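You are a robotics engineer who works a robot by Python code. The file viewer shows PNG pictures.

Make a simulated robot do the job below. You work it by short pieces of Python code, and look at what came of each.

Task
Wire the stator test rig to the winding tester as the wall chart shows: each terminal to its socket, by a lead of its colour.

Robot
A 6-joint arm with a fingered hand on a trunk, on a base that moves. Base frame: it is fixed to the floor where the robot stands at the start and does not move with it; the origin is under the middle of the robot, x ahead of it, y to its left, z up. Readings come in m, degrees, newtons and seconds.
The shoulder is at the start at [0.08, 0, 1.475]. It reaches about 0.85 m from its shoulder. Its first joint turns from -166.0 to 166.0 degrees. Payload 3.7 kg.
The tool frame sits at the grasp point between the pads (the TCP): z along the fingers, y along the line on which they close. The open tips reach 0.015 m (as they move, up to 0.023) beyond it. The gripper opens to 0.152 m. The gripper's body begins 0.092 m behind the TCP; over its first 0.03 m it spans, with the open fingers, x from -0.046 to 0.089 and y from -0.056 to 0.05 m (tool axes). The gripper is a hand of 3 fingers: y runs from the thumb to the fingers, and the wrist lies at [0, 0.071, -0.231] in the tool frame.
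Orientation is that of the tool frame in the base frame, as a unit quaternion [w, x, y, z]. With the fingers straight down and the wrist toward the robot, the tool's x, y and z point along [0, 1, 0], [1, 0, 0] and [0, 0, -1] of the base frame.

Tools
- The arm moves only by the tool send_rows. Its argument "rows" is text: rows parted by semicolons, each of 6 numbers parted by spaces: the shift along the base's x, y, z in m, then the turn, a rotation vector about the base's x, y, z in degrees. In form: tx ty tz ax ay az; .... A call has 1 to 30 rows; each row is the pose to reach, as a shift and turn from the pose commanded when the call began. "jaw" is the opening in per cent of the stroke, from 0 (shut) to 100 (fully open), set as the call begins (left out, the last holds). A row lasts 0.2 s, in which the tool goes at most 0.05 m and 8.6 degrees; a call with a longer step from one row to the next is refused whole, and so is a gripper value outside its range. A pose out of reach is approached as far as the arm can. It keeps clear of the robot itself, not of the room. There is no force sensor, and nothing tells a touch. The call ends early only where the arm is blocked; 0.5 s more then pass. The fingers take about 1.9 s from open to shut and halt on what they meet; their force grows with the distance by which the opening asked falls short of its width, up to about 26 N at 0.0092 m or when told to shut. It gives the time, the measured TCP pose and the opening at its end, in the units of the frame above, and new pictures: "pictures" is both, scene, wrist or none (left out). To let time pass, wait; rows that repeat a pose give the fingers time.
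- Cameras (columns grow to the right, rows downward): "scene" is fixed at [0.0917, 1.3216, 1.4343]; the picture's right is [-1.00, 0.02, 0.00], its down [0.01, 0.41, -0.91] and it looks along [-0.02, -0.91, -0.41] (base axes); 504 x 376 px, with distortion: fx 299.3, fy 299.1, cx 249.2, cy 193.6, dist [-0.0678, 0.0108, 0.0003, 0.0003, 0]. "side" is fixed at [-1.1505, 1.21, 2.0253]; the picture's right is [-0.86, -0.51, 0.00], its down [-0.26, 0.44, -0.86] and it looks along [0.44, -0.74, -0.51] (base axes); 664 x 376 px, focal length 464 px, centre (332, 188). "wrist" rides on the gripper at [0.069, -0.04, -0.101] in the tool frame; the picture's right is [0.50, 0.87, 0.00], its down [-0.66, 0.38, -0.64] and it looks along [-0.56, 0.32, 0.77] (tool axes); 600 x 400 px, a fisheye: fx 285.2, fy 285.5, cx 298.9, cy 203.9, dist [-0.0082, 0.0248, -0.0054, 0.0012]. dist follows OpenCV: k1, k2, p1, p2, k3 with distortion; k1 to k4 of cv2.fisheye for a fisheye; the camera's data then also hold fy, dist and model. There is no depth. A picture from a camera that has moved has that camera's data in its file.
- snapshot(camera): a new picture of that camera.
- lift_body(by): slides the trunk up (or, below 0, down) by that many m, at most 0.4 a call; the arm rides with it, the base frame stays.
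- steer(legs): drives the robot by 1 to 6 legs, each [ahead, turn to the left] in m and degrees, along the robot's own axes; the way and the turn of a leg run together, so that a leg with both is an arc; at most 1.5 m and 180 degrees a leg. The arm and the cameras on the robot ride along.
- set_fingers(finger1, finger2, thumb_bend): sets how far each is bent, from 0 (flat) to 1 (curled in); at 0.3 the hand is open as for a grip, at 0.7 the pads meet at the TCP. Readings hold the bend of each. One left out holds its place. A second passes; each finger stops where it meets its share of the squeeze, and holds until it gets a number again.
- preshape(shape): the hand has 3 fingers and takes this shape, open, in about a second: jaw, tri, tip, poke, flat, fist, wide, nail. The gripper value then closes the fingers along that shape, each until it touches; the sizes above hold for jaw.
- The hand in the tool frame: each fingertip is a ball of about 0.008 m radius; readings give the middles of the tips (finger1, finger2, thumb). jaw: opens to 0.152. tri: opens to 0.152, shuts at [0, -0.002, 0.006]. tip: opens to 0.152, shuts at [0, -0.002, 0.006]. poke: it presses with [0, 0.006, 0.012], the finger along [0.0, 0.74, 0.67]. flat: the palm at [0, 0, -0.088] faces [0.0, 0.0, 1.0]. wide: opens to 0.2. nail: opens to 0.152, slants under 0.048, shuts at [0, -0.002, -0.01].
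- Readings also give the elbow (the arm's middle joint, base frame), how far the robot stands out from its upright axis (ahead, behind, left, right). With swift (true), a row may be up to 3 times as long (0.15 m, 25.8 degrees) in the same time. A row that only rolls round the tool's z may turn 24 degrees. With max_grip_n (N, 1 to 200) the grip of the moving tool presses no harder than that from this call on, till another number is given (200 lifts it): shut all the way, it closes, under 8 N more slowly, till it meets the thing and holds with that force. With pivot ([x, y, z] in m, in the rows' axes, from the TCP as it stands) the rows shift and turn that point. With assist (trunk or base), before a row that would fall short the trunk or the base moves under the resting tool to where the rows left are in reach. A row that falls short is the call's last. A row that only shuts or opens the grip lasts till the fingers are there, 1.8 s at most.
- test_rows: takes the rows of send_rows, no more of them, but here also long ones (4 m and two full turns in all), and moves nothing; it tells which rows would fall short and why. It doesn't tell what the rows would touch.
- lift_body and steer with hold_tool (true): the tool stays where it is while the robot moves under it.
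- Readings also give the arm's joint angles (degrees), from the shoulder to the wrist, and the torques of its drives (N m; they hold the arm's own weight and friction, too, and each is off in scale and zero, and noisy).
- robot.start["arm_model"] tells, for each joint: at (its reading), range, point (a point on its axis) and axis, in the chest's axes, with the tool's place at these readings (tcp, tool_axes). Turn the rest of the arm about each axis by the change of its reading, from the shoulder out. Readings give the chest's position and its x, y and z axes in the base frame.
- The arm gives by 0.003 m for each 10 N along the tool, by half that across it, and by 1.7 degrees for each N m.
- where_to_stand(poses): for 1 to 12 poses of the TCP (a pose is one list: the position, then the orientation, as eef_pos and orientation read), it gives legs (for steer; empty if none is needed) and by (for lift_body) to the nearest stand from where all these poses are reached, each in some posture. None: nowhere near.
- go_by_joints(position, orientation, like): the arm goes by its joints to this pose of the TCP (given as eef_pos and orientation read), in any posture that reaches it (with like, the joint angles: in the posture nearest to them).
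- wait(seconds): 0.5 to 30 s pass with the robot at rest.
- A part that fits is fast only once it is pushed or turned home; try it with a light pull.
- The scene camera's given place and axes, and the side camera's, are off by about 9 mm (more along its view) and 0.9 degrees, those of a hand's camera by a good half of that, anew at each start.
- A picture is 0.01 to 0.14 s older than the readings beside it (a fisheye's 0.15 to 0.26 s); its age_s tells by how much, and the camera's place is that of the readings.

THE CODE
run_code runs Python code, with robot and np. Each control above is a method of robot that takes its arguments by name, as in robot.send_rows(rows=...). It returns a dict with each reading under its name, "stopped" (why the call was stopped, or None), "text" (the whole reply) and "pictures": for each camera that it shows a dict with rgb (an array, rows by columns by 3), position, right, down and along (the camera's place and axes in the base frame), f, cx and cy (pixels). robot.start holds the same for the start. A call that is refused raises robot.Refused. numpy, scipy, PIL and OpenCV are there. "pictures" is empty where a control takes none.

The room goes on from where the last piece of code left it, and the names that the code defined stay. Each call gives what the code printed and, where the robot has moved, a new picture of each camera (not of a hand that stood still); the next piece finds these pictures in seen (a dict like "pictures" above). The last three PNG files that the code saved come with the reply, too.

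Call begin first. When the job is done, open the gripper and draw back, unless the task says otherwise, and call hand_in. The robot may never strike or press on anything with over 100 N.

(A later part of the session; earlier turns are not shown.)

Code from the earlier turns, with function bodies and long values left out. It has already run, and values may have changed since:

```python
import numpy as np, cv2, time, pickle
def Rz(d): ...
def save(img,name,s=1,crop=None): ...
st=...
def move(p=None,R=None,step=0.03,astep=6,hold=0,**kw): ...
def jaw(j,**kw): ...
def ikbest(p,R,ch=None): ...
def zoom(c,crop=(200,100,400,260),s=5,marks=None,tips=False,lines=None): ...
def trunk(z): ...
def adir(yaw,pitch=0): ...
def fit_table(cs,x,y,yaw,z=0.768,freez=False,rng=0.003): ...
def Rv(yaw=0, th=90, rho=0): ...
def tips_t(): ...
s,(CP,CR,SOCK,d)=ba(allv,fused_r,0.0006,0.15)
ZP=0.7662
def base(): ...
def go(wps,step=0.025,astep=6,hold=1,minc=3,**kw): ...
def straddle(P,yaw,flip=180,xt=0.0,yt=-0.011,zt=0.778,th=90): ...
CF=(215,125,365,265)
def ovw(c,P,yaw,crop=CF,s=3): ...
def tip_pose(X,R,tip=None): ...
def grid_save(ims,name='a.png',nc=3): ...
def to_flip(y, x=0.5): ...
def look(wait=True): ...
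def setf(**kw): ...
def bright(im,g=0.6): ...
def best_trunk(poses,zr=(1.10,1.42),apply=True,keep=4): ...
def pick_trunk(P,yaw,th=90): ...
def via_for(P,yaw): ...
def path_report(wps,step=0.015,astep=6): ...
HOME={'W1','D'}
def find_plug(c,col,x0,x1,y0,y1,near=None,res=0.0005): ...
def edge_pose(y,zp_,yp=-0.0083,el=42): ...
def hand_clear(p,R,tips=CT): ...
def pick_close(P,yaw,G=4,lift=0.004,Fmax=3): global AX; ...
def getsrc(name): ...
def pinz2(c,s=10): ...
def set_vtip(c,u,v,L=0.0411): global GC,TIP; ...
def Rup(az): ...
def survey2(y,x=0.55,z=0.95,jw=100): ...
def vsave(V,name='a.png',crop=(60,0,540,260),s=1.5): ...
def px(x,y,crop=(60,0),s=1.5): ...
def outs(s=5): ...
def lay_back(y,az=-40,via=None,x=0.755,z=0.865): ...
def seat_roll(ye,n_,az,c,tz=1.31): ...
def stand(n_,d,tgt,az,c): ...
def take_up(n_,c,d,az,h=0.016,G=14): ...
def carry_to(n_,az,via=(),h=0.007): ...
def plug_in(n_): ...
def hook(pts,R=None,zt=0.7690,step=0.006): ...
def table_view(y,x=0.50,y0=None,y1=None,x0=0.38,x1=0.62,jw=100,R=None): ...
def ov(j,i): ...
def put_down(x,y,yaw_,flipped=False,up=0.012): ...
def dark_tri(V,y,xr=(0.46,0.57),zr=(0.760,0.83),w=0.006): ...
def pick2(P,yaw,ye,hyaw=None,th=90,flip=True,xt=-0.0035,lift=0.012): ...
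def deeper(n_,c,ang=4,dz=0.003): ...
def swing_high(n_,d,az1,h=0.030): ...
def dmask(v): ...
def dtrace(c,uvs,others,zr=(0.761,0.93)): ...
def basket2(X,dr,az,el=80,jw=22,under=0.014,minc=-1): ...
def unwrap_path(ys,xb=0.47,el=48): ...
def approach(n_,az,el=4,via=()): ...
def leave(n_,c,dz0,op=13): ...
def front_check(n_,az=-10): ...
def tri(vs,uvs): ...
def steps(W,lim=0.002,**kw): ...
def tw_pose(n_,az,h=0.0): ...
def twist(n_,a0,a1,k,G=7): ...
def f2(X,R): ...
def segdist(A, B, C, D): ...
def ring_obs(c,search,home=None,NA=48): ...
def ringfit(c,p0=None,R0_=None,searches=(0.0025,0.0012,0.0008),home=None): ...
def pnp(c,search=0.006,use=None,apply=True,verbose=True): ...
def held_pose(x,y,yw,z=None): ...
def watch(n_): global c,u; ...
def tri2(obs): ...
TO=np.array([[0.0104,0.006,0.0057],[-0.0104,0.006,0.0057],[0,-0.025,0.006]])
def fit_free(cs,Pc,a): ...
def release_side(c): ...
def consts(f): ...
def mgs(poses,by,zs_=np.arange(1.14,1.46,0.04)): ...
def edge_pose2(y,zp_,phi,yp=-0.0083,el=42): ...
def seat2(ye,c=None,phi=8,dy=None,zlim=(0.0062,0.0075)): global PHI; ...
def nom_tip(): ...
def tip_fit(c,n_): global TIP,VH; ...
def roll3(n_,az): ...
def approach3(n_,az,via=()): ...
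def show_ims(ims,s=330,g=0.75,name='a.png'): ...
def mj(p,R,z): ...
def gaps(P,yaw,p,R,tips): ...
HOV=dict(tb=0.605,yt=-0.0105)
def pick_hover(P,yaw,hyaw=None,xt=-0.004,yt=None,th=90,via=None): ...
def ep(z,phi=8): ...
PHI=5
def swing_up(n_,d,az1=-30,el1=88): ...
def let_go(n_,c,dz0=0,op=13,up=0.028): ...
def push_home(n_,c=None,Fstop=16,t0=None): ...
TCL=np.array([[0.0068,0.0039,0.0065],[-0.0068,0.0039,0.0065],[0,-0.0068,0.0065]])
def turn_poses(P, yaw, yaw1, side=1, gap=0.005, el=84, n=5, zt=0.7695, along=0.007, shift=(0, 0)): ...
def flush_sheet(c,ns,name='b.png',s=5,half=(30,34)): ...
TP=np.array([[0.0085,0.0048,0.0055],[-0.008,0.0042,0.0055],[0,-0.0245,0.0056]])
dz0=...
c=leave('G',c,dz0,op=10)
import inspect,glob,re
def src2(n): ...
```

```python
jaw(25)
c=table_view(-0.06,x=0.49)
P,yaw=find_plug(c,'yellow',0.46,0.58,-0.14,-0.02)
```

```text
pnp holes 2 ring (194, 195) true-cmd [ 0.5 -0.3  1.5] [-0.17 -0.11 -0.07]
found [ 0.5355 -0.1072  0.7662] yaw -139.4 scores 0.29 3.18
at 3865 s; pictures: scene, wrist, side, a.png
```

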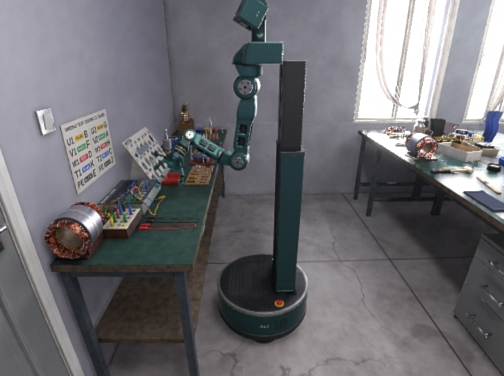

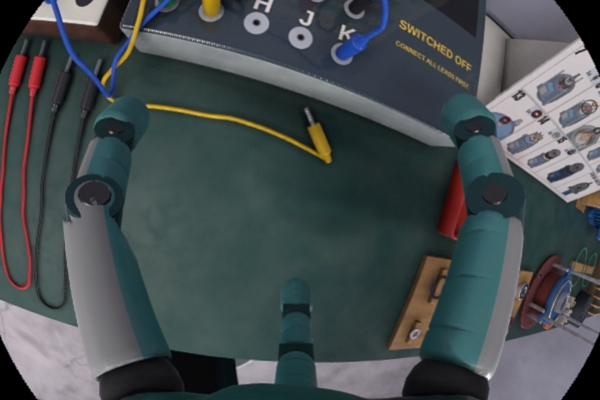

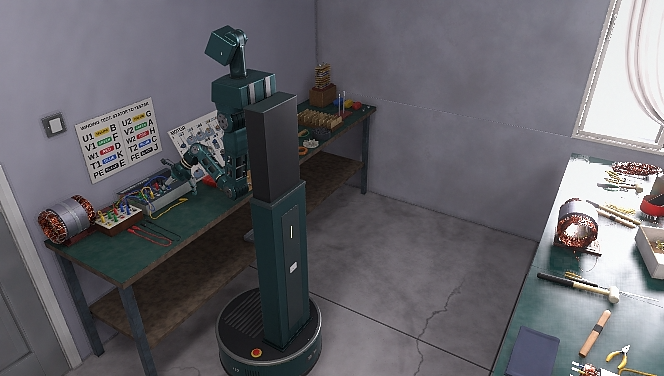

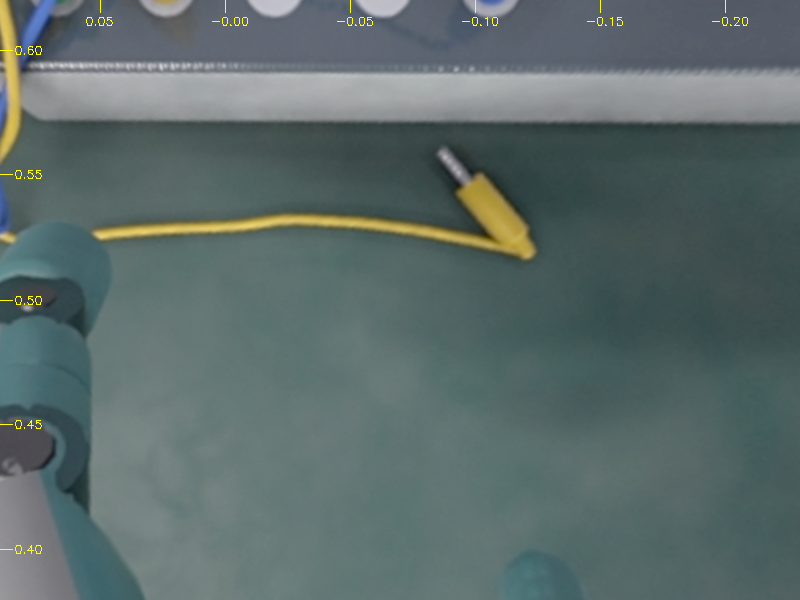

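```python
hook([(0.550,-0.062),(0.510,-0.070),(0.475,-0.074)],R=Rv(-25,60))
c=table_view(-0.06,x=0.48)
```

```text
[(7.1, 'dist1', 'table')]
pnp holes 2 ring (180, 180) true-cmd [ 0.4  0.1 -1.1] [-0.41 -0.05 -0.  ]
pnp holes 0 ring (131, 131) true-cmd [-0.  -0.1  0.9] [-0.25  0.01  0.12]
at 3883 s; pictures: scene, wrist, side, b.png, a.png
```

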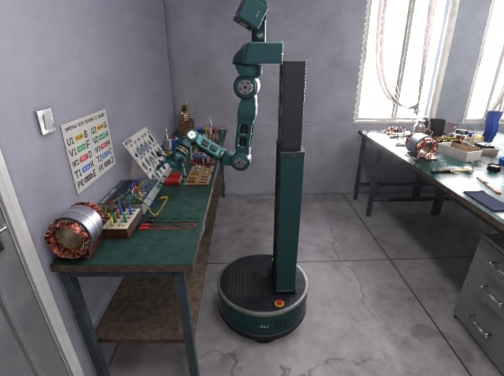

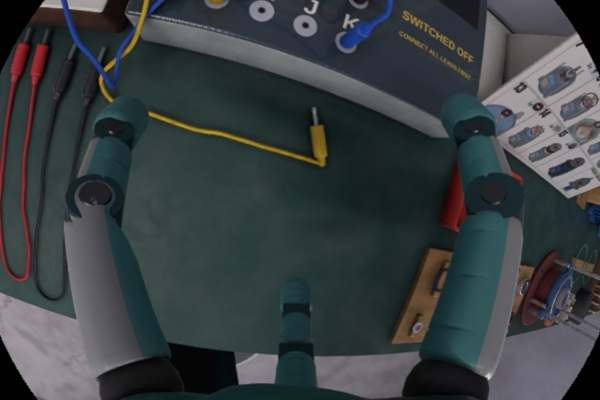

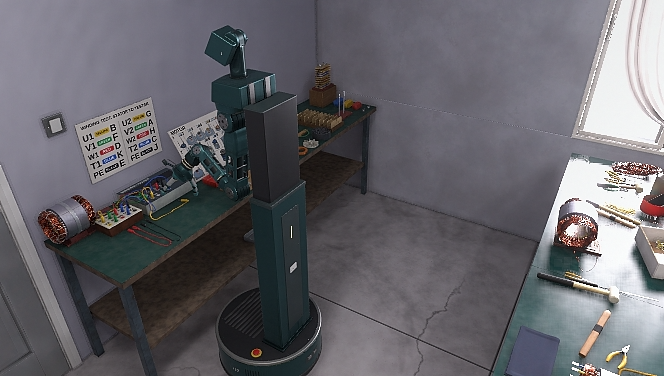

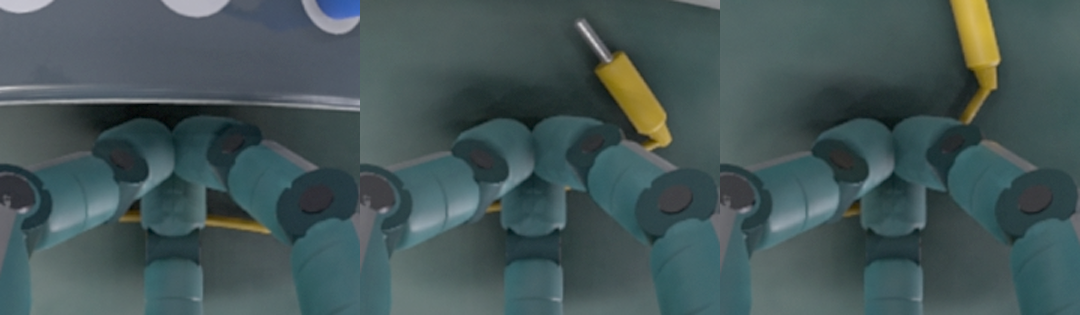

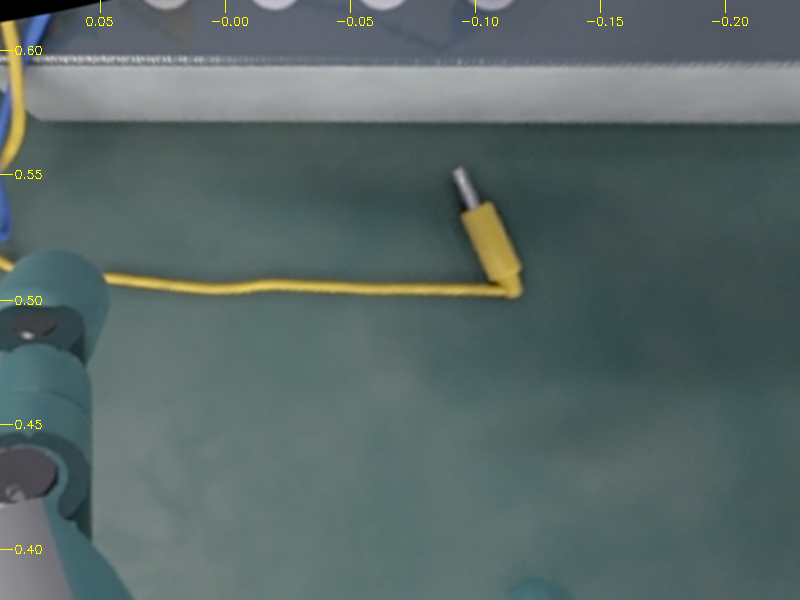

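```python
P,yaw=find_plug(c,'yellow',0.46,0.58,-0.14,-0.02)
if abs(yaw)>90:
    P,yaw,s_=fit_table([c],P[0],P[1],yaw+180,z=ZP); print(P,yaw,s_)
W=turn_poses(P,yaw,-28,side=1,el=80)
for p,R in W: print(p.round(3),hand_clear(p,R,TCL if False else np.array([[6.8,3.9,6.5],[-6.8,3.9,6.5],[0,-6.8,6.5]])/1000))
path_report([(W[0][0]+[0,0,0.04],W[0][1])]+W)
print(src2('path_report'),src2('to_flip'),src2('via_for'),src2('edge_path'),src2('ins_trunk'),src2('pick_trunk'),src2('shift_base'))
```

```text
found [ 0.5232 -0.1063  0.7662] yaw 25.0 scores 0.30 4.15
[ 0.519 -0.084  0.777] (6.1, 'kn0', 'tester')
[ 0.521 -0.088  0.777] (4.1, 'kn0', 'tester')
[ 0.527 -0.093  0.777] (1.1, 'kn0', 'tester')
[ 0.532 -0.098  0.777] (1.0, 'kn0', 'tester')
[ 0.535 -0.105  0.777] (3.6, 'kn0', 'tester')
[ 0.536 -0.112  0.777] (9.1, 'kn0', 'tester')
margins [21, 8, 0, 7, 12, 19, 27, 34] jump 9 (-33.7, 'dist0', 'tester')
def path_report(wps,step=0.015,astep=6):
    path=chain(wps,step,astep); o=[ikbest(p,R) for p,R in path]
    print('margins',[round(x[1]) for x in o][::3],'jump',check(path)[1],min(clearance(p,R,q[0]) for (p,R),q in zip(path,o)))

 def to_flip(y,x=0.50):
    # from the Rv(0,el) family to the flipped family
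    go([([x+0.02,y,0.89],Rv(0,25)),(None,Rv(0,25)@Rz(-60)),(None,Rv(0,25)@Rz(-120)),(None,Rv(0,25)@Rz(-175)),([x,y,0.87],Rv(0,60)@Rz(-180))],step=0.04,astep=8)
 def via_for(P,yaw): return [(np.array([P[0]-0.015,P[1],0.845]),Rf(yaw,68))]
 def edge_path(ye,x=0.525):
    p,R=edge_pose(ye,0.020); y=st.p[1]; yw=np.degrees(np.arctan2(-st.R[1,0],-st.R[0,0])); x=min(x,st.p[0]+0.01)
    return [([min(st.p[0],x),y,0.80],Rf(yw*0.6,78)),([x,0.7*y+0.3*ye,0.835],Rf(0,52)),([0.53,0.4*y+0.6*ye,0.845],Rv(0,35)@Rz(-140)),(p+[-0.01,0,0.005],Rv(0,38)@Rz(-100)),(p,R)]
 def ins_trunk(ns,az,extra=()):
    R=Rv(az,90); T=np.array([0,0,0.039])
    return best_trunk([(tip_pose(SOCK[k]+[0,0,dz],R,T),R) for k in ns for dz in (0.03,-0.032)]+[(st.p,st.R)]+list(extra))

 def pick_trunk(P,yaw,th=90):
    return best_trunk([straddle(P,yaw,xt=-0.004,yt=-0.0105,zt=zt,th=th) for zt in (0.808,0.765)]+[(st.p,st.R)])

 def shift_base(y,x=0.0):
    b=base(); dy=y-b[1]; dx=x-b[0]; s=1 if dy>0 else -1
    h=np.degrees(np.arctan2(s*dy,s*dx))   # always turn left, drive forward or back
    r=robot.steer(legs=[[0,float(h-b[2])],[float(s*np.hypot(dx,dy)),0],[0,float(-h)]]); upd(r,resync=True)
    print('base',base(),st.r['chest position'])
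at 3883 s; pictures: none, as the robot has not moved
```

```python
jaw(0,max_grip_n=5)
TC_=np.array([[6.8,3.9,6.5],[-6.8,3.9,6.5],[0,-6.8,6.5]])/1000
W=turn_poses(P,yaw,-28,side=1,el=72)
for p,R in W: print(p.round(3),hand_clear(p,R,TC_), round(ikbest(p,R)[1]))
print(st.r['chest position'])
print(best_trunk([(W[0][0]+[0,0,0.04],W[0][1])]+W+[(st.p,st.R)]))
path_report([(W[0][0]+[-0.005,0,0.04],W[0][1])]+W)
```

```text
[ 0.518 -0.084  0.778] (9.4, 'dist1', 'table') 9
[ 0.52  -0.088  0.778] (9.4, 'dist1', 'table') 9
[ 0.526 -0.093  0.778] (9.4, 'dist1', 'table') 17
[ 0.531 -0.098  0.778] (9.4, 'dist1', 'table') 25
[ 0.534 -0.105  0.778] (9.4, 'dist1', 'table') 34
[ 0.535 -0.112  0.778] (9.4, 'dist1', 'table') 43
[-0.0035, -0.0625, 1.3234]
trunk 1.41 margin 18 (now 1.32: 3)
17.835799831656672
margins [35, 23, 16, 26, 30, 37, 46, 55] jump 9 (9.2, 'dist1', 'table')
at 3891 s; pictures: scene, wrist, side
```

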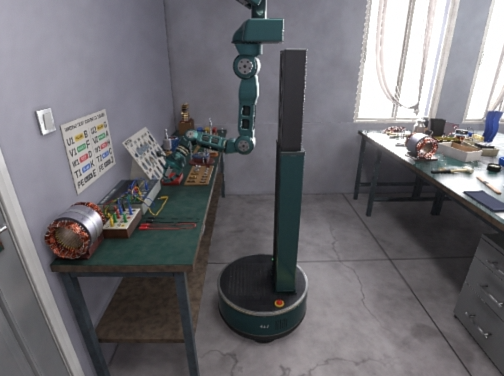

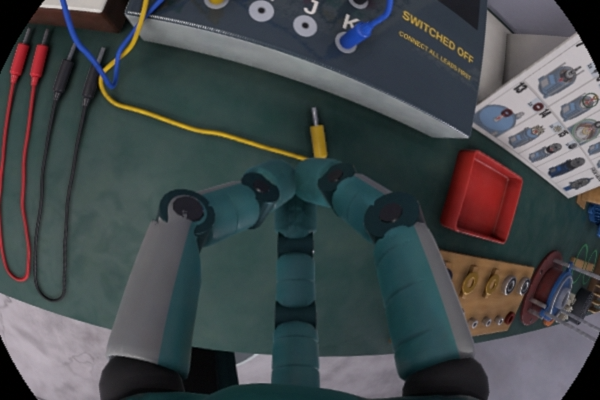

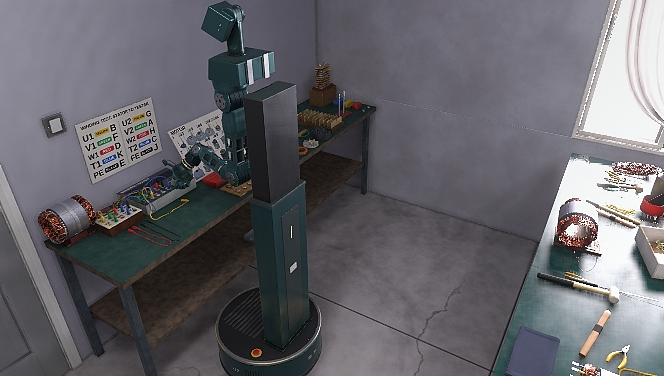

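```python
go([(W[0][0]+[-0.005,0,0.05],W[0][1]),(W[0][0]+[0,0,0.02],W[0][1])],step=0.03,minc=0); c=look(); pnp(c); dev=c['fp']-c['cp']
ims=[]
for p,R in W:
    go([(p-dev,R)],step=0.006,minc=-1); ims.append(bright(zoom(look(),(180,80,420,290),1.3),0.7))
move(st.p+[0.002,0.006,0],step=0.006); move(st.p+[0,0,0.03],step=0.01); grid_save(ims,'b.png',nc=3)
c=table_view(-0.08,x=0.49)
```

```text
pnp holes 0 ring (125, 125) true-cmd [-0.2  0.3  0.8] [ 0.3   0.25 -0.28]
pnp holes 2 ring (165, 166) true-cmd [0.5 0.7 1.3] [ 0.21 -0.07 -0.17]
at 3907 s; pictures: scene, wrist, side, b.png, a.png
```

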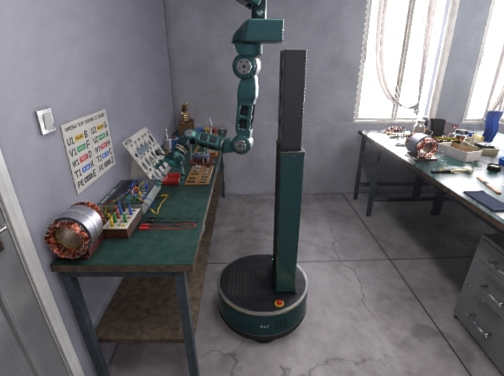

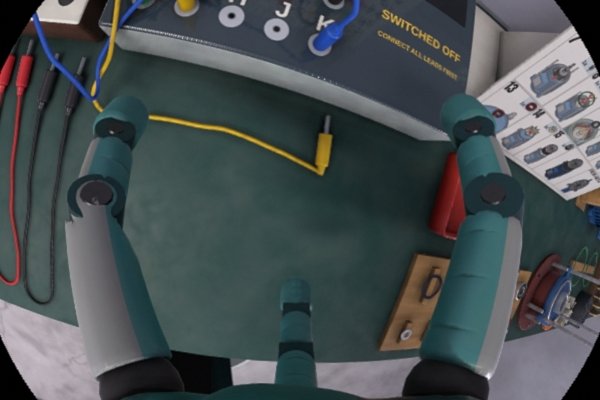

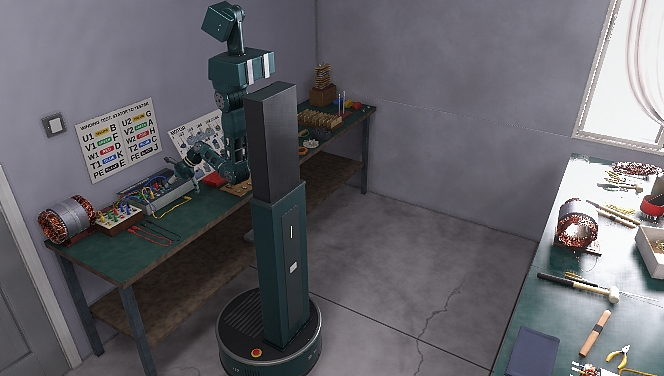

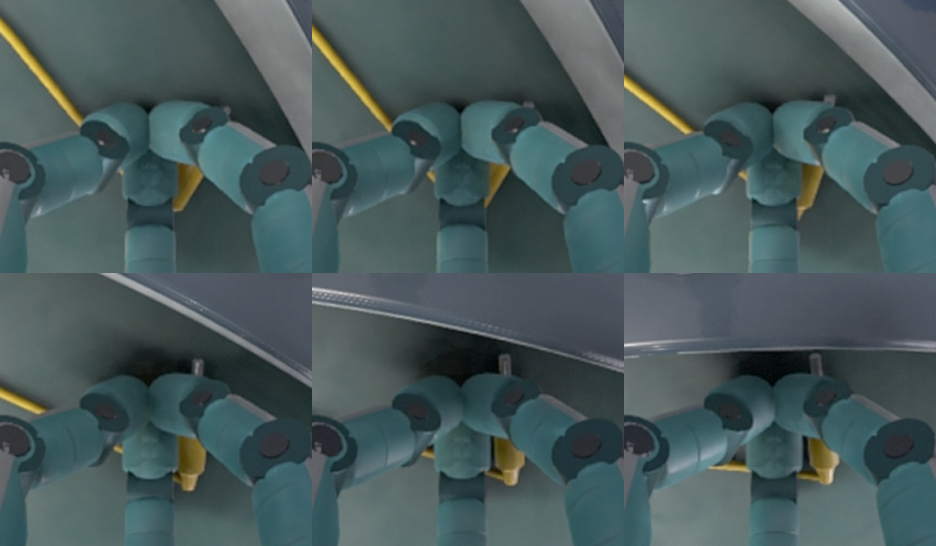

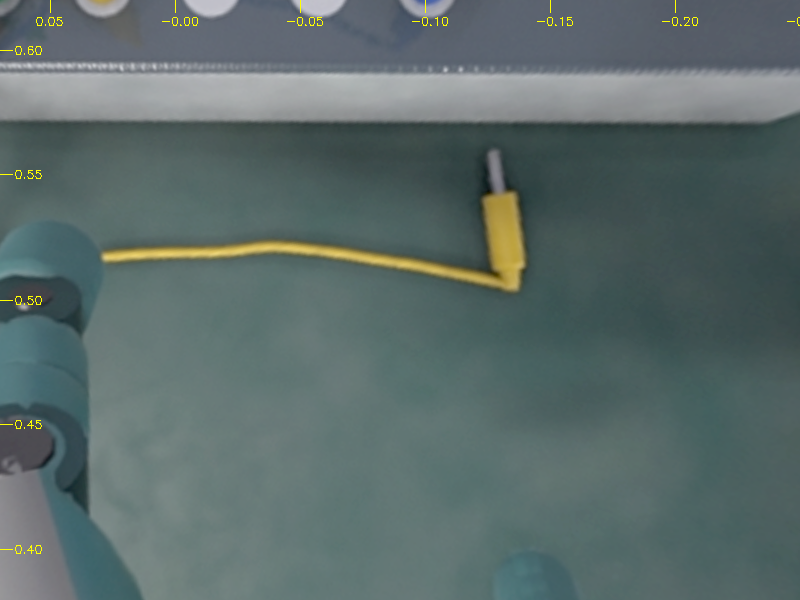

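```python
P,yaw=find_plug(c,'yellow',0.46,0.58,-0.17,-0.08)
if abs(yaw)>90:
    P,yaw,s_=fit_table([c],P[0],P[1],yaw+180,z=ZP); print(P,yaw,s_)
def pin_poses(P,yaw,yaw1,el=68,n=5,zt=0.7690,along=0.022,piv=0.015,az=None,gap=0.004):
    Q=P[:2]-adir(yaw)[:2]*piv; W=[]
    for k,f in enumerate([0]+list(np.linspace(0,1,n))):
        ps=yaw+(yaw1-yaw)*f; a=adir(ps)[:2]; nl=np.array([-a[1],a[0]])
        X=Q+a*(piv+along)+nl*(0.0105+(gap if k==0 else 0))
        R=Rv(ps if az is None else az,el)
        p=np.r_[X,zt]-R@TC_[1]; p[2]+=zt-(p+TC_@R.T)[:,2].min(); W.append((p,R))
    return W
W=pin_poses(P,yaw,-50,az=-25)
for p,R in W: print(p.round(3),hand_clear(p,R,TC_), round(ikbest(p,R)[1]), (p+TC_@R.T).round(4).tolist())
```

```text
found [ 0.5274 -0.1314  0.7662] yaw 7.6 scores 0.31 4.16
[ 0.552 -0.112  0.778] (2.1, 'mid0', 'tester') 58 [[0.5587, -0.1195, 0.7741], [0.5473, -0.1141, 0.769], [0.5575, -0.1071, 0.7715]]
[ 0.553 -0.116  0.778] (1.6, 'mid0', 'tester') 57 [[0.5592, -0.1234, 0.7741], [0.5478, -0.1181, 0.769], [0.5581, -0.1111, 0.7715]]
[ 0.556 -0.125  0.778] (-1.1, 'mid0', 'tester') 56 [[0.5619, -0.1327, 0.7741], [0.5505, -0.1274, 0.769], [0.5607, -0.1203, 0.7715]]
[ 0.556 -0.135  0.778] (-1.4, 'mid0', 'tester') 55 [[0.5623, -0.1423, 0.7741], [0.5508, -0.137, 0.769], [0.5611, -0.13, 0.7715]]
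[ 0.554 -0.145  0.778] (0.7, 'mid0', 'tester') 55 [[0.5602, -0.1517, 0.7741], [0.5487, -0.1464, 0.769], [0.559, -0.1394, 0.7715]]
[ 0.55  -0.153  0.778] (5.1, 'mid0', 'tester') 55 [[0.5558, -0.1603, 0.7741], [0.5444, -0.155, 0.769], [0.5546, -0.148, 0.7715]]
at 3907 s; pictures: none, as the robot has not moved
```

```python
print(hand_clear(*straddle(P,yaw,xt=0.002,yt=-0.0105,zt=0.770,th=85),TO), gaps(P,yaw,*straddle(P,yaw,xt=0.002,yt=-0.0105,zt=0.770,th=85),TP))
jaw(20); to_flip(-0.12)
print(pick_trunk(P,yaw,85))
c,P,yaw=pick_hover(P,yaw,xt=0.002,via=via_for(P,yaw),th=85)
save(bright(ovw(c,P,yaw),0.7),'a.png')
```

```text
(1.0, 'kn1', 'tester') [np.float64(1.3), np.float64(0.7), np.float64(0.0)]
trunk 1.41 margin 34 (now 1.41: 36)
34.165230925340325
plug [ 0.5268 -0.1312  0.7662] yaw 7.3 score 3.91
clearance at surface (2.4, 'kn1', 'tester')
at 3924 s; pictures: scene, wrist, side, a.png
```

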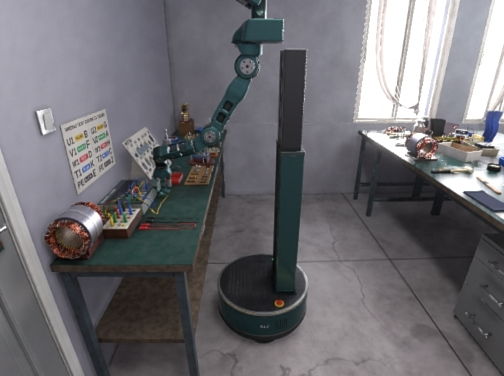

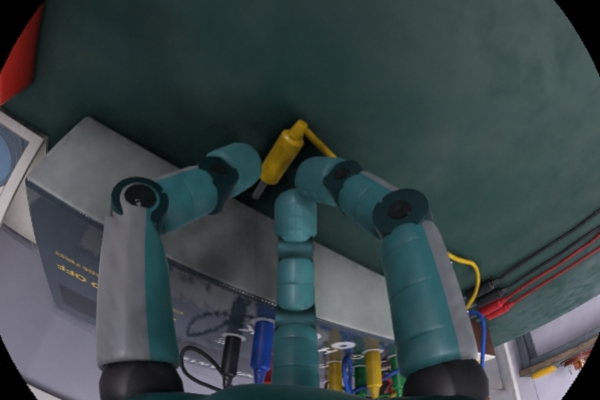

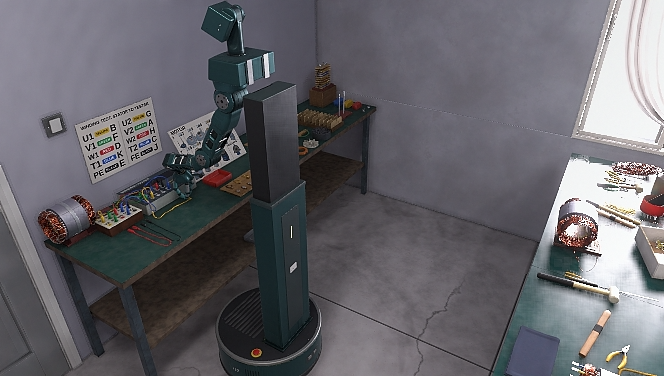

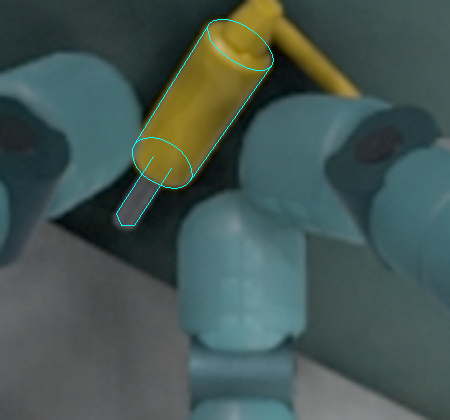

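```python
c,ims,held=pick_close(P,yaw,lift=0.0005)
grid_save([bright(cv2.resize(i,(330,308)),0.7) for i in ims],nc=3)
p0,R0=st.p.copy(),st.R.copy(); Pc=np.r_[P[:2],p0[2]]
def slide_pose(d,a):
    return (Pc+np.r_[d,0]+Rz(a)@(p0-Pc),Rz(a)@R0)
W=[slide_pose([-0.015,-0.002],-5),slide_pose([-0.025,-0.012],-25),slide_pose([-0.028,-0.020],-42)]
path_report(W)
```

```text
down at 0.7687191481181168 [0.7694 0.7708 0.7699] [-1.3  0.5  5.8]
plug [ 0.5269 -0.1319  0.7662] yaw 8.1 score 3.98 tool [  3.  -10.7   9. ]
[[5.7, 3.0, 5.7], [-5.0, 4.9, 6.2], [-0.1, -20.0, 6.0]]
[[5.7, 3.0, 5.7], [-5.0, 4.9, 6.2], [-0.1, -20.0, 6.0]]
HELD
margins [41, 34, 29] jump 7 (13.0, 'dist0', 'table')
at 3932 s; pictures: scene, wrist, side, a.png
```

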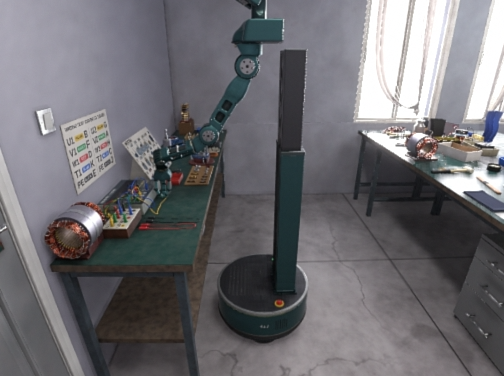

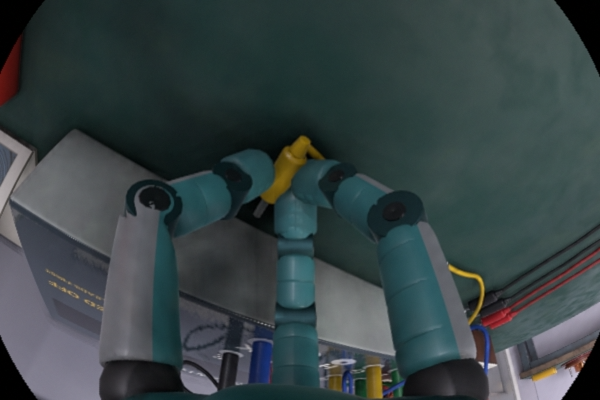

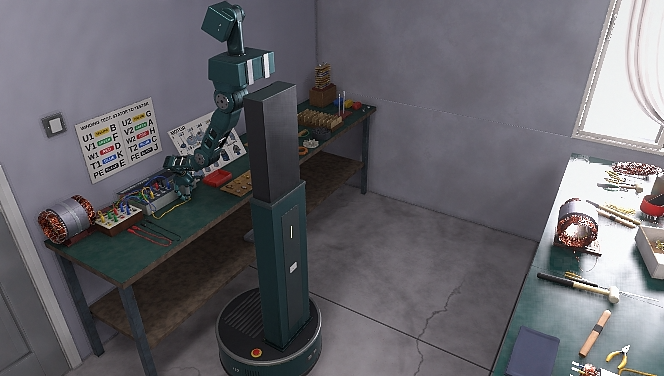

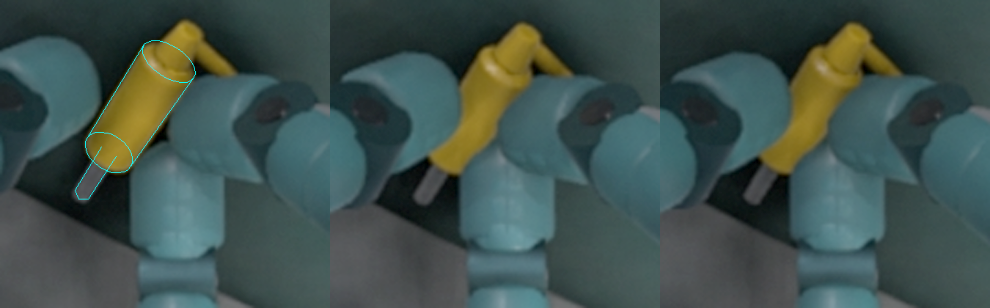

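```python
go(W,step=0.006,astep=4,minc=0); c=look(); ims=[zoom(c,CF,3)]; print(tips_t())
move(st.p+[0,0,-0.0012],hold=1)
setf(finger1=0.70,finger2=0.70,thumb_bend=0.605); c=look(); ims.append(zoom(c,CF,3))
move(st.p+[0,0,0.018],step=0.006,hold=1); c=look(); ims.append(zoom(c,CF,3)); pnp(c)
P,yaw,s_=fit_table([c],0.499,-0.152,-34,z=ZP); print(P,yaw,s_); ims.append(ovw(c,P,yaw))
grid_save([bright(cv2.resize(i,(330,308)),0.7) for i in ims],nc=4)
```

```text
[[5.9, 3.9, 6.4], [-5.0, 4.9, 6.2], [-0.1, -20.0, 6.0]]
pnp holes 0 ring (140, 164) true-cmd [ 0.  -0.7 -0.4] [-0.17  0.04  0.22]
[ 0.501  -0.1505  0.7662] -33.441301365645494 3.9530959477521344
at 3939 s; pictures: scene, wrist, side, a.png
```

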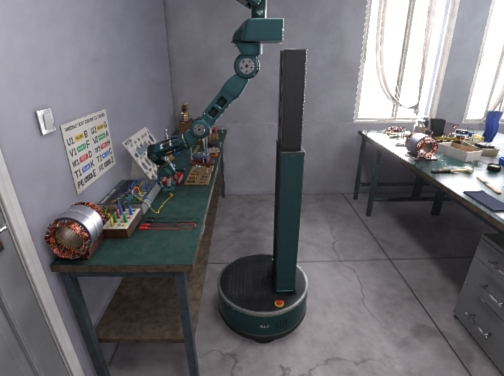

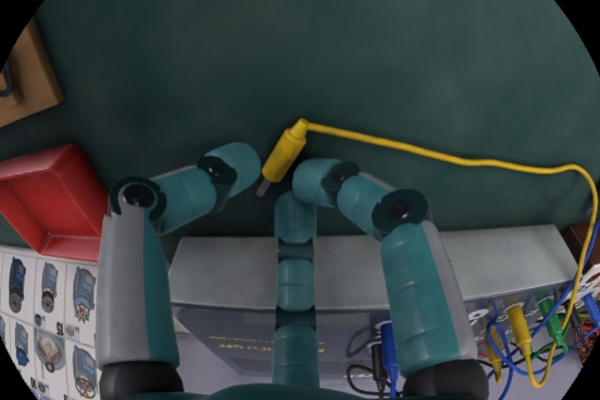

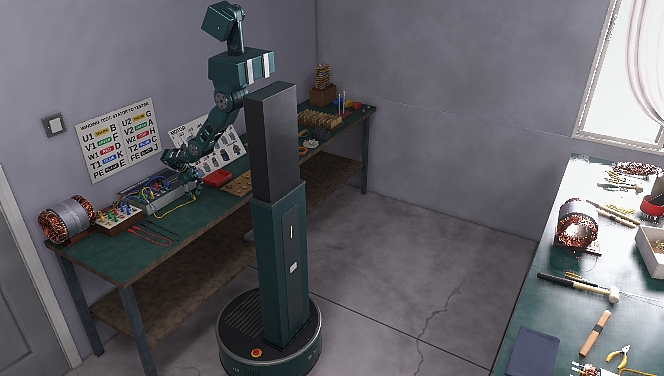

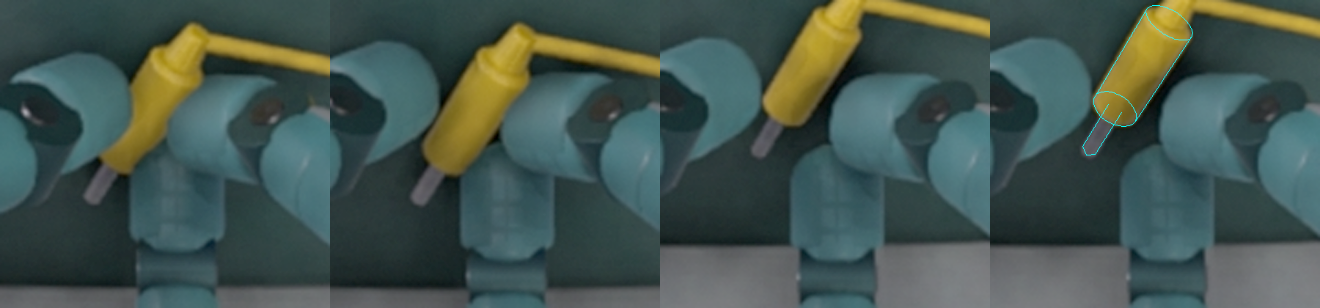

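```python
print(src2('mgs'),src2('mj'),src2('best_trunk'),src2('Rup'),src2('tip_pose'),src2('nom_tip'),src2('swing_up'),src2('release_side'),src2('lift_out'),src2('enter'),src2('let_go'))
```

```text
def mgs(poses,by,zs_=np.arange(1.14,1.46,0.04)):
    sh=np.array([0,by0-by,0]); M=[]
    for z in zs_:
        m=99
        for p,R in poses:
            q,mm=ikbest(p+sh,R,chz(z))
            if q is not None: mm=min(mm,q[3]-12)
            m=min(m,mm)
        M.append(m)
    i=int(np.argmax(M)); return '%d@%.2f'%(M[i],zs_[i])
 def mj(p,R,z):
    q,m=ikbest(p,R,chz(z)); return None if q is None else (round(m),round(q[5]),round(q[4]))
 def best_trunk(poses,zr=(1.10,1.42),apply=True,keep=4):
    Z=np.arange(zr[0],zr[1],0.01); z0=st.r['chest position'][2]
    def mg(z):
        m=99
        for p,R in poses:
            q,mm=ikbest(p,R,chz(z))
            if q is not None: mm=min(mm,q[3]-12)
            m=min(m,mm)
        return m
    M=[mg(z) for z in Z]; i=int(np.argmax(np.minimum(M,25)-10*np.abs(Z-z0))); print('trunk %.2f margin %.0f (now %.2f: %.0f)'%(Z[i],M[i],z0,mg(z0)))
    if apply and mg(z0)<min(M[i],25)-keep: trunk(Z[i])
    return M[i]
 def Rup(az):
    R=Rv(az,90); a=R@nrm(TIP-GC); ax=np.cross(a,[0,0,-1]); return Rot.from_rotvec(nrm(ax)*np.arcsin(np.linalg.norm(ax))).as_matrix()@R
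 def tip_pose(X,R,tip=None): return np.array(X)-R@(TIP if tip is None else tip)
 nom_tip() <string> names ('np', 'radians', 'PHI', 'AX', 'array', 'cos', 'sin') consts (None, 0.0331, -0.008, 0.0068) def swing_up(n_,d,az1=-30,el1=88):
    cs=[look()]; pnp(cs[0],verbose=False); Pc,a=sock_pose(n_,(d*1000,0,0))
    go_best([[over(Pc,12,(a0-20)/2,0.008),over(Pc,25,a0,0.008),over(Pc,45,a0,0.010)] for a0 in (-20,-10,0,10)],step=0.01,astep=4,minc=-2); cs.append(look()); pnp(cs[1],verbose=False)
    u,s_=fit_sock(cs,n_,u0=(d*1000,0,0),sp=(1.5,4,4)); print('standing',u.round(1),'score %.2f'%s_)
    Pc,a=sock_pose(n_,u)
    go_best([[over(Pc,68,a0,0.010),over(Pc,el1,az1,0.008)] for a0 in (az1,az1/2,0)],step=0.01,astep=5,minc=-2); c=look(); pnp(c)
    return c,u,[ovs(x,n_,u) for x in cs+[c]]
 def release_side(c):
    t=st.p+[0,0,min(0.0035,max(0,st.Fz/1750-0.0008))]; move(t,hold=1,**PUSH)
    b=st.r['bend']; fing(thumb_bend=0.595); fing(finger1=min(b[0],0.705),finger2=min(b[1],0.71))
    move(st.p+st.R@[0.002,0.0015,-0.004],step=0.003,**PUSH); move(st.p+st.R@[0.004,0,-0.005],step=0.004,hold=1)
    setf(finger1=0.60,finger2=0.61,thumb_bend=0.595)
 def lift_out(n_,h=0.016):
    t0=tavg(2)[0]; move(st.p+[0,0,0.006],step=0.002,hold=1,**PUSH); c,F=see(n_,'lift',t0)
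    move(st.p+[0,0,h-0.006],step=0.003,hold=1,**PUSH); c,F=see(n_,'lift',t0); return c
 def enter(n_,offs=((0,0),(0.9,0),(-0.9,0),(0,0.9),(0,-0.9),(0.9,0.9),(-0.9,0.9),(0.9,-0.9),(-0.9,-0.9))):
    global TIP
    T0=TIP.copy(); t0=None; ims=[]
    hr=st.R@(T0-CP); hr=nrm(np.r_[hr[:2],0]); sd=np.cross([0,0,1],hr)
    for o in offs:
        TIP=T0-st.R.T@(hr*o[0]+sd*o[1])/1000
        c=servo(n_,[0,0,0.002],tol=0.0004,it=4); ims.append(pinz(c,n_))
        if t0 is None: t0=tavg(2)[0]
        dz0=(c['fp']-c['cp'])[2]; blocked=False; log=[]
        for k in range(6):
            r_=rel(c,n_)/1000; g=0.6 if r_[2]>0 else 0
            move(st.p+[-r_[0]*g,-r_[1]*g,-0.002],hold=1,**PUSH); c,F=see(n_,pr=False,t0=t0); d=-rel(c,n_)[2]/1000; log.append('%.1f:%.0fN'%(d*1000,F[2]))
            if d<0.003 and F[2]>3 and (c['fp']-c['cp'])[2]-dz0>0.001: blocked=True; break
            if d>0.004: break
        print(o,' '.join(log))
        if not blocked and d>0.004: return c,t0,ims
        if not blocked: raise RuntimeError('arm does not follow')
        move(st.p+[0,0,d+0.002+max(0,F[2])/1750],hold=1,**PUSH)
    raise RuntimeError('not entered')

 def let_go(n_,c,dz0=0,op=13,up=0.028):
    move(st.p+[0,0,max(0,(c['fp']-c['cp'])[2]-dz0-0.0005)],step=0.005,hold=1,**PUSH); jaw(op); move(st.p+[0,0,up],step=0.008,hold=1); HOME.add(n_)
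at 3939 s; pictures: none, as the robot has not moved
```

```python
by0=base()[1]
Tv=np.array([0,0,0.039]); Ts=nom_tip(); print(Ts,PHI)
def insposes(n,az,el=90): 
    R=Rv(az,el); return [(tip_pose(SOCK[n]+[0,0,dz],R,Tv),R) for dz in (0.03,-0.03)]
def stgposes(n,az,phi=9):
    R=Rv(az,phi); return [(tip_pose(SOCK[n]+[0,0,dz],R,Ts),R) for dz in (0.01,-0.008)]
for by in (-0.062,-0.02,0.02,0.05,0.09):
    print('by',by,'| U2',[ (az,mgs(insposes('U2',az),by)) for az in (-45,-30,-15,0)],'| J ins',mgs(insposes('J',-30),by),'| J stg',[(az,mgs(stgposes('J',az),by)) for az in (-20,-14,-8)],'| pick',mgs([straddle(P,yaw,xt=-0.005,yt=-0.0105,zt=z,th=88) for z in (0.808,0.765)],by),'| edge',mgs([edge_pose(-0.135,0.005)],by))
for az in (-45,-30,-15,0):
    R=Rv(az,90); print(az,hand_clear(tip_pose(SOCK['U2']+[0,0,-0.0186],R,np.array([0,0,0.0409])),R,np.array([[0.012,0.006,0.006],[-0.012,0.006,0.006],[0,-0.014,0.006]])))
```

```text
[-0.0298 -0.008   0.011 ] 8
by -0.062 | U2 [(-45, '9@1.30'), (-30, '24@1.26'), (-15, '30@1.22'), (0, '25@1.18')] | J ins 33@1.38 | J stg [(-20, '59@1.30'), (-14, '59@1.30'), (-8, '60@1.30')] | pick 10@1.38 | edge 45@1.46
by -0.02 | U2 [(-45, '14@1.34'), (-30, '29@1.30'), (-15, '32@1.26'), (0, '23@1.22')] | J ins 29@1.38 | J stg [(-20, '59@1.30'), (-14, '60@1.30'), (-8, '62@1.30')] | pick 13@1.38 | edge 41@1.46
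by 0.02 | U2 [(-45, '17@1.34'), (-30, '31@1.30'), (-15, '30@1.30'), (0, '23@1.26')] | J ins 24@1.34 | J stg [(-20, '61@1.30'), (-14, '62@1.30'), (-8, '60@1.30')] | pick 17@1.38 | edge 39@1.42
by 0.05 | U2 [(-45, '22@1.38'), (-30, '33@1.30'), (-15, '32@1.30'), (0, '24@1.30')] | J ins 23@1.34 | J stg [(-20, '62@1.30'), (-14, '64@1.30'), (-8, '55@1.30')] | pick 13@1.34 | edge 41@1.42
by 0.09 | U2 [(-45, '27@1.38'), (-30, '38@1.34'), (-15, '29@1.34'), (0, '21@1.30')] | J ins 22@1.34 | J stg [(-20, '63@1.30'), (-14, '58@1.30'), (-8, '49@1.30')] | pick 17@1.34 | edge 38@1.42
-45 (-1.1, 'dj0', 'plug')
-30 (-1.1, 'cam', 'stator')
-15 (-6.6, 'cam', 'stator')
0 (-10.4, 'cam', 'stator')
at 3939 s; pictures: none, as the robot has not moved
```

```python
c,held=pick2(P,yaw,-0.135,th=87,xt=-0.005,flip=False)
```

```text
trunk 1.39 margin 13 (now 1.41: -99)
plug [ 0.5012 -0.1506  0.7662] yaw -33.2 score 3.86
clearance at surface (11.0, 'dist0', 'table')
down at 0.7679076944113388 [0.7697 0.7697 0.7702] [-1.1  0.4  5.4]
plug [ 0.4992 -0.1497  0.7662] yaw -33.2 score 3.74 tool [ -3.8 -10.7   9. ]
[[6.2, 3.0, 6.5], [-7.0, 3.6, 6.9], [-0.5, -19.9, 5.7]]
[[6.3, 3.2, 7.0], [-7.0, 3.6, 6.9], [-0.5, -19.9, 5.7]]
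HELD
[[6.3, 3.2, 7.0], [-7.0, 3.6, 6.9], [-0.5, -19.9, 5.7]]
gap 23.3
[[6.3, 3.2, 7.0], [-7.0, 3.6, 6.9], [-0.5, -19.9, 5.7]] [-8.8 25.5]
at 3962 s; pictures: scene, wrist, side, a.png
```

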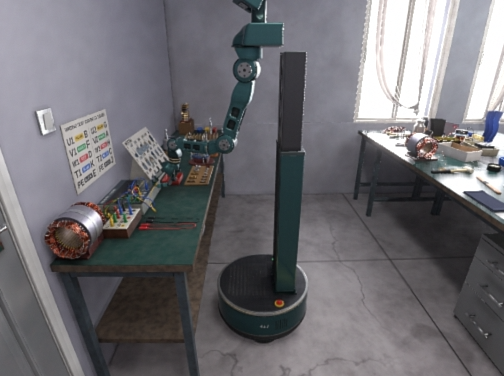

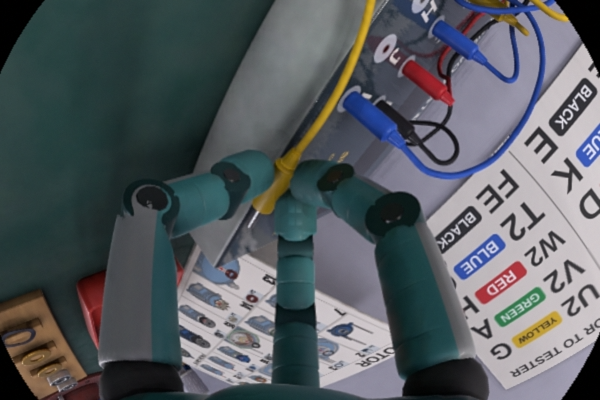

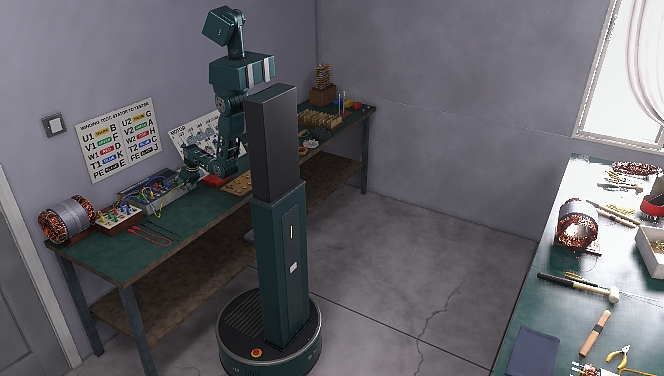

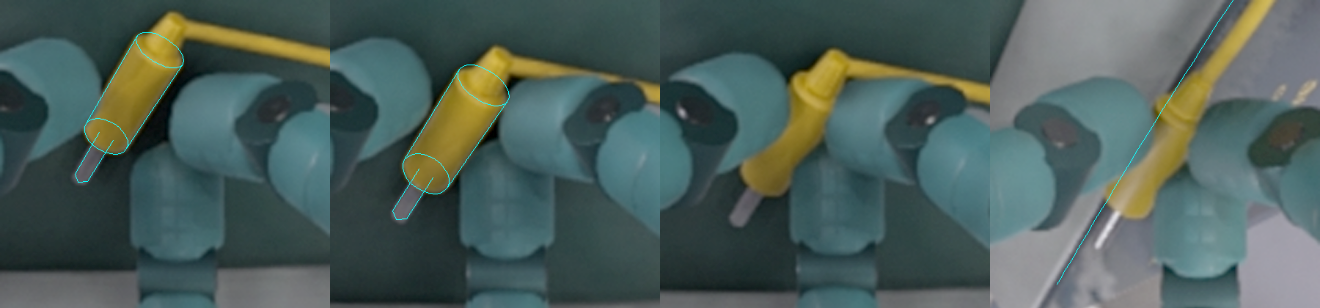

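```python
c,ims,ok=seat2(-0.135,c=c,phi=9)
grid_save([bright(cv2.resize(i,(330,308)),0.7) for i in ims],nc=4); print(ok)
```

```text
edge offset -1.2 rel -0.5
z 10.5 [-0.7 -1.2 -2. ] [[6.3, 3.2, 7.0], [-7.0, 3.6, 6.9], [-0.5, -19.9, 5.7]]
z 9.0 [-0.6 -1.2 -3.6] [[6.3, 3.2, 7.0], [-7.0, 3.6, 6.9], [-0.5, -19.9, 5.7]]
contact at 10.9
to 6.5
[[4.5, 3.6, 5.8], [-5.8, 4.5, 7.8], [0.6, -20.4, 5.6]]
SEATED gap 24.4
True
at 3970 s; pictures: scene, wrist, side, a.png
```

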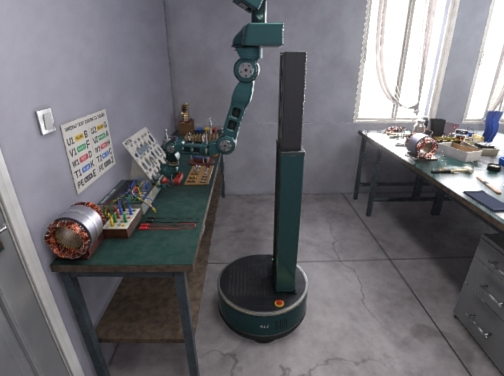

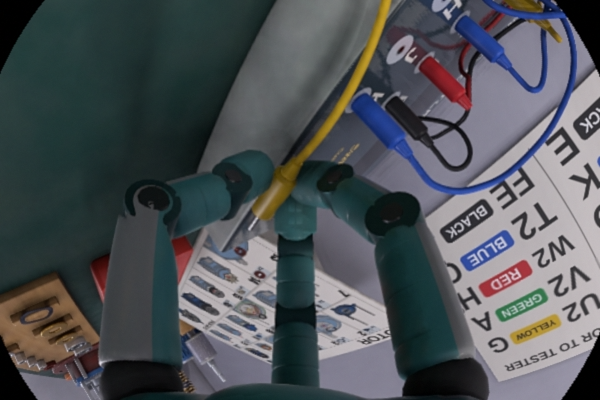

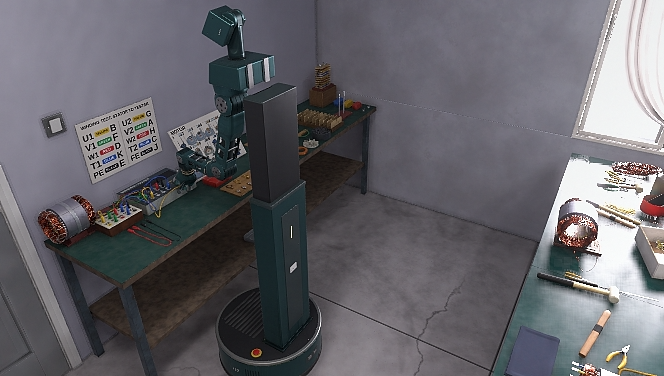

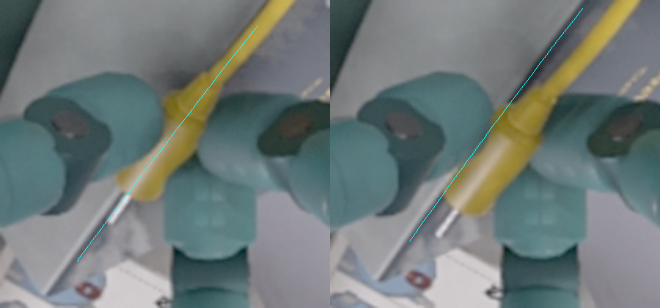

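```python
move(st.p+[-0.01,0,0.005],step=0.005); trunk(1.31)
Tn=nom_tip(); tp=np.array(st.r['fingertips']); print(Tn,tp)
print(src2('over'),src2('go_best'),src2('hand_pts'))
for az in (-25,-20,-14,-8,0):
    R=Rv(az,PHI); p=tip_pose(SOCK['J']+[0,0,-0.0068],R,Tn)
    tr=tp.copy(); tr[2,1]=-0.027
    print(az,hand_clear(p,R,tp),hand_clear(p,R,tr),hand_clear(p+R@[0.006,0.0015,-0.009],R,np.array([[0.021,0.0125,0.007],[-0.021,0.0125,0.007],[0,-0.027,0.007]])))
```

```text
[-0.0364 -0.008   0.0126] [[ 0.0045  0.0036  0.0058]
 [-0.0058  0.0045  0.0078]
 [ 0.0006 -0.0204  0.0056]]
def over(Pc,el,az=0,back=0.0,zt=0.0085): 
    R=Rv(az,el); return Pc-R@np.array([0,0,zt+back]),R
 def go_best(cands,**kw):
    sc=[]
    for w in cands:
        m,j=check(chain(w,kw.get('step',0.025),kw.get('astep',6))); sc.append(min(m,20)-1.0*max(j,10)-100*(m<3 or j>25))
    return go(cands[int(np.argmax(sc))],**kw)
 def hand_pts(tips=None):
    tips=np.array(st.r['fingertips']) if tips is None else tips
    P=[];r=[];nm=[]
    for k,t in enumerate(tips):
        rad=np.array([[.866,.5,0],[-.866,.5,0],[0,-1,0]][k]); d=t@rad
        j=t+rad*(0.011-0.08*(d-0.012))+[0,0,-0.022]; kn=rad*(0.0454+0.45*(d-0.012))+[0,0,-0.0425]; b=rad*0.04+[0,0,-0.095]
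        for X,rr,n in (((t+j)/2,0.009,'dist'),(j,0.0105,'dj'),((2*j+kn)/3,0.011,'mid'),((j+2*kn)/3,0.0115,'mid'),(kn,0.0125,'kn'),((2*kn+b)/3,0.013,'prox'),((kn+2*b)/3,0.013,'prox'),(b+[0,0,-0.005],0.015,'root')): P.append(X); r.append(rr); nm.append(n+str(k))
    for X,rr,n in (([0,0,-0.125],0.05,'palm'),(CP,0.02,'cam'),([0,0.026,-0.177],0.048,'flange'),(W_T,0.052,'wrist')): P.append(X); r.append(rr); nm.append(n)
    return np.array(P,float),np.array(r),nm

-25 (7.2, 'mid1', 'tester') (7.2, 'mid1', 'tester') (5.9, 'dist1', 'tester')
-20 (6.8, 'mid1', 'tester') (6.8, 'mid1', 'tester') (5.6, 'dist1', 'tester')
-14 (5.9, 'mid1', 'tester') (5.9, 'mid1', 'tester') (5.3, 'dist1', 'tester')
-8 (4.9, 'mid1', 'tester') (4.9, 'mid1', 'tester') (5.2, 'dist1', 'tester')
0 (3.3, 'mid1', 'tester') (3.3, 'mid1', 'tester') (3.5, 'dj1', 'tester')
at 3973 s; pictures: scene, wrist, side
```

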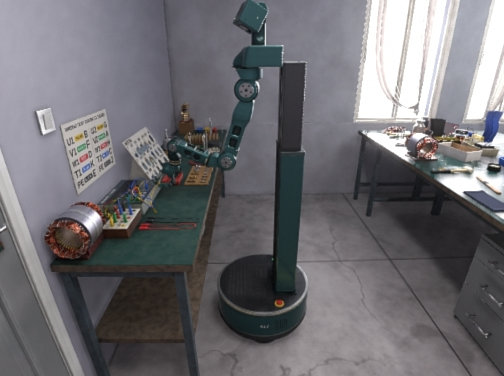

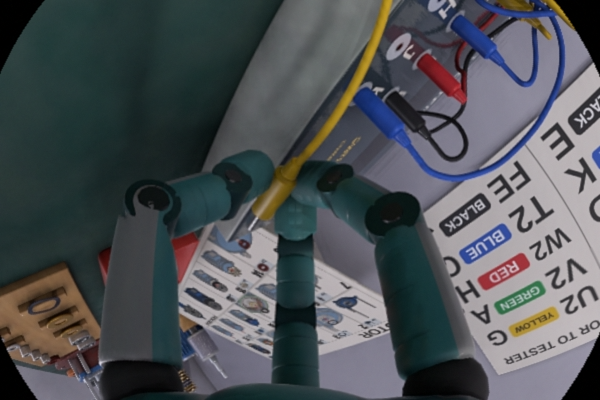

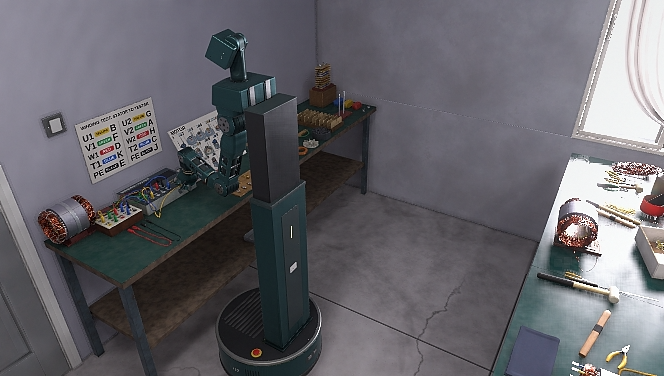

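```python
c=roll3('J',-16)
```

```text
pnp holes 0 ring (121, 128) true-cmd [-0.3 -0.2 -1.1] [-0.15  0.29  0.02]
[[4.5, 3.6, 5.8], [-5.9, 3.3, 6.7], [0.6, -20.4, 5.6]]
VH [ -4.6  -8.1   5.  -80.7   1.2] score 2.49 TIP [-36.8  -7.6  10. ] px [249.8 227.3] [-14.6   3.    6. ]
grid origin 233 205 scale 10
at 3979 s; pictures: scene, wrist, side, b.png
```

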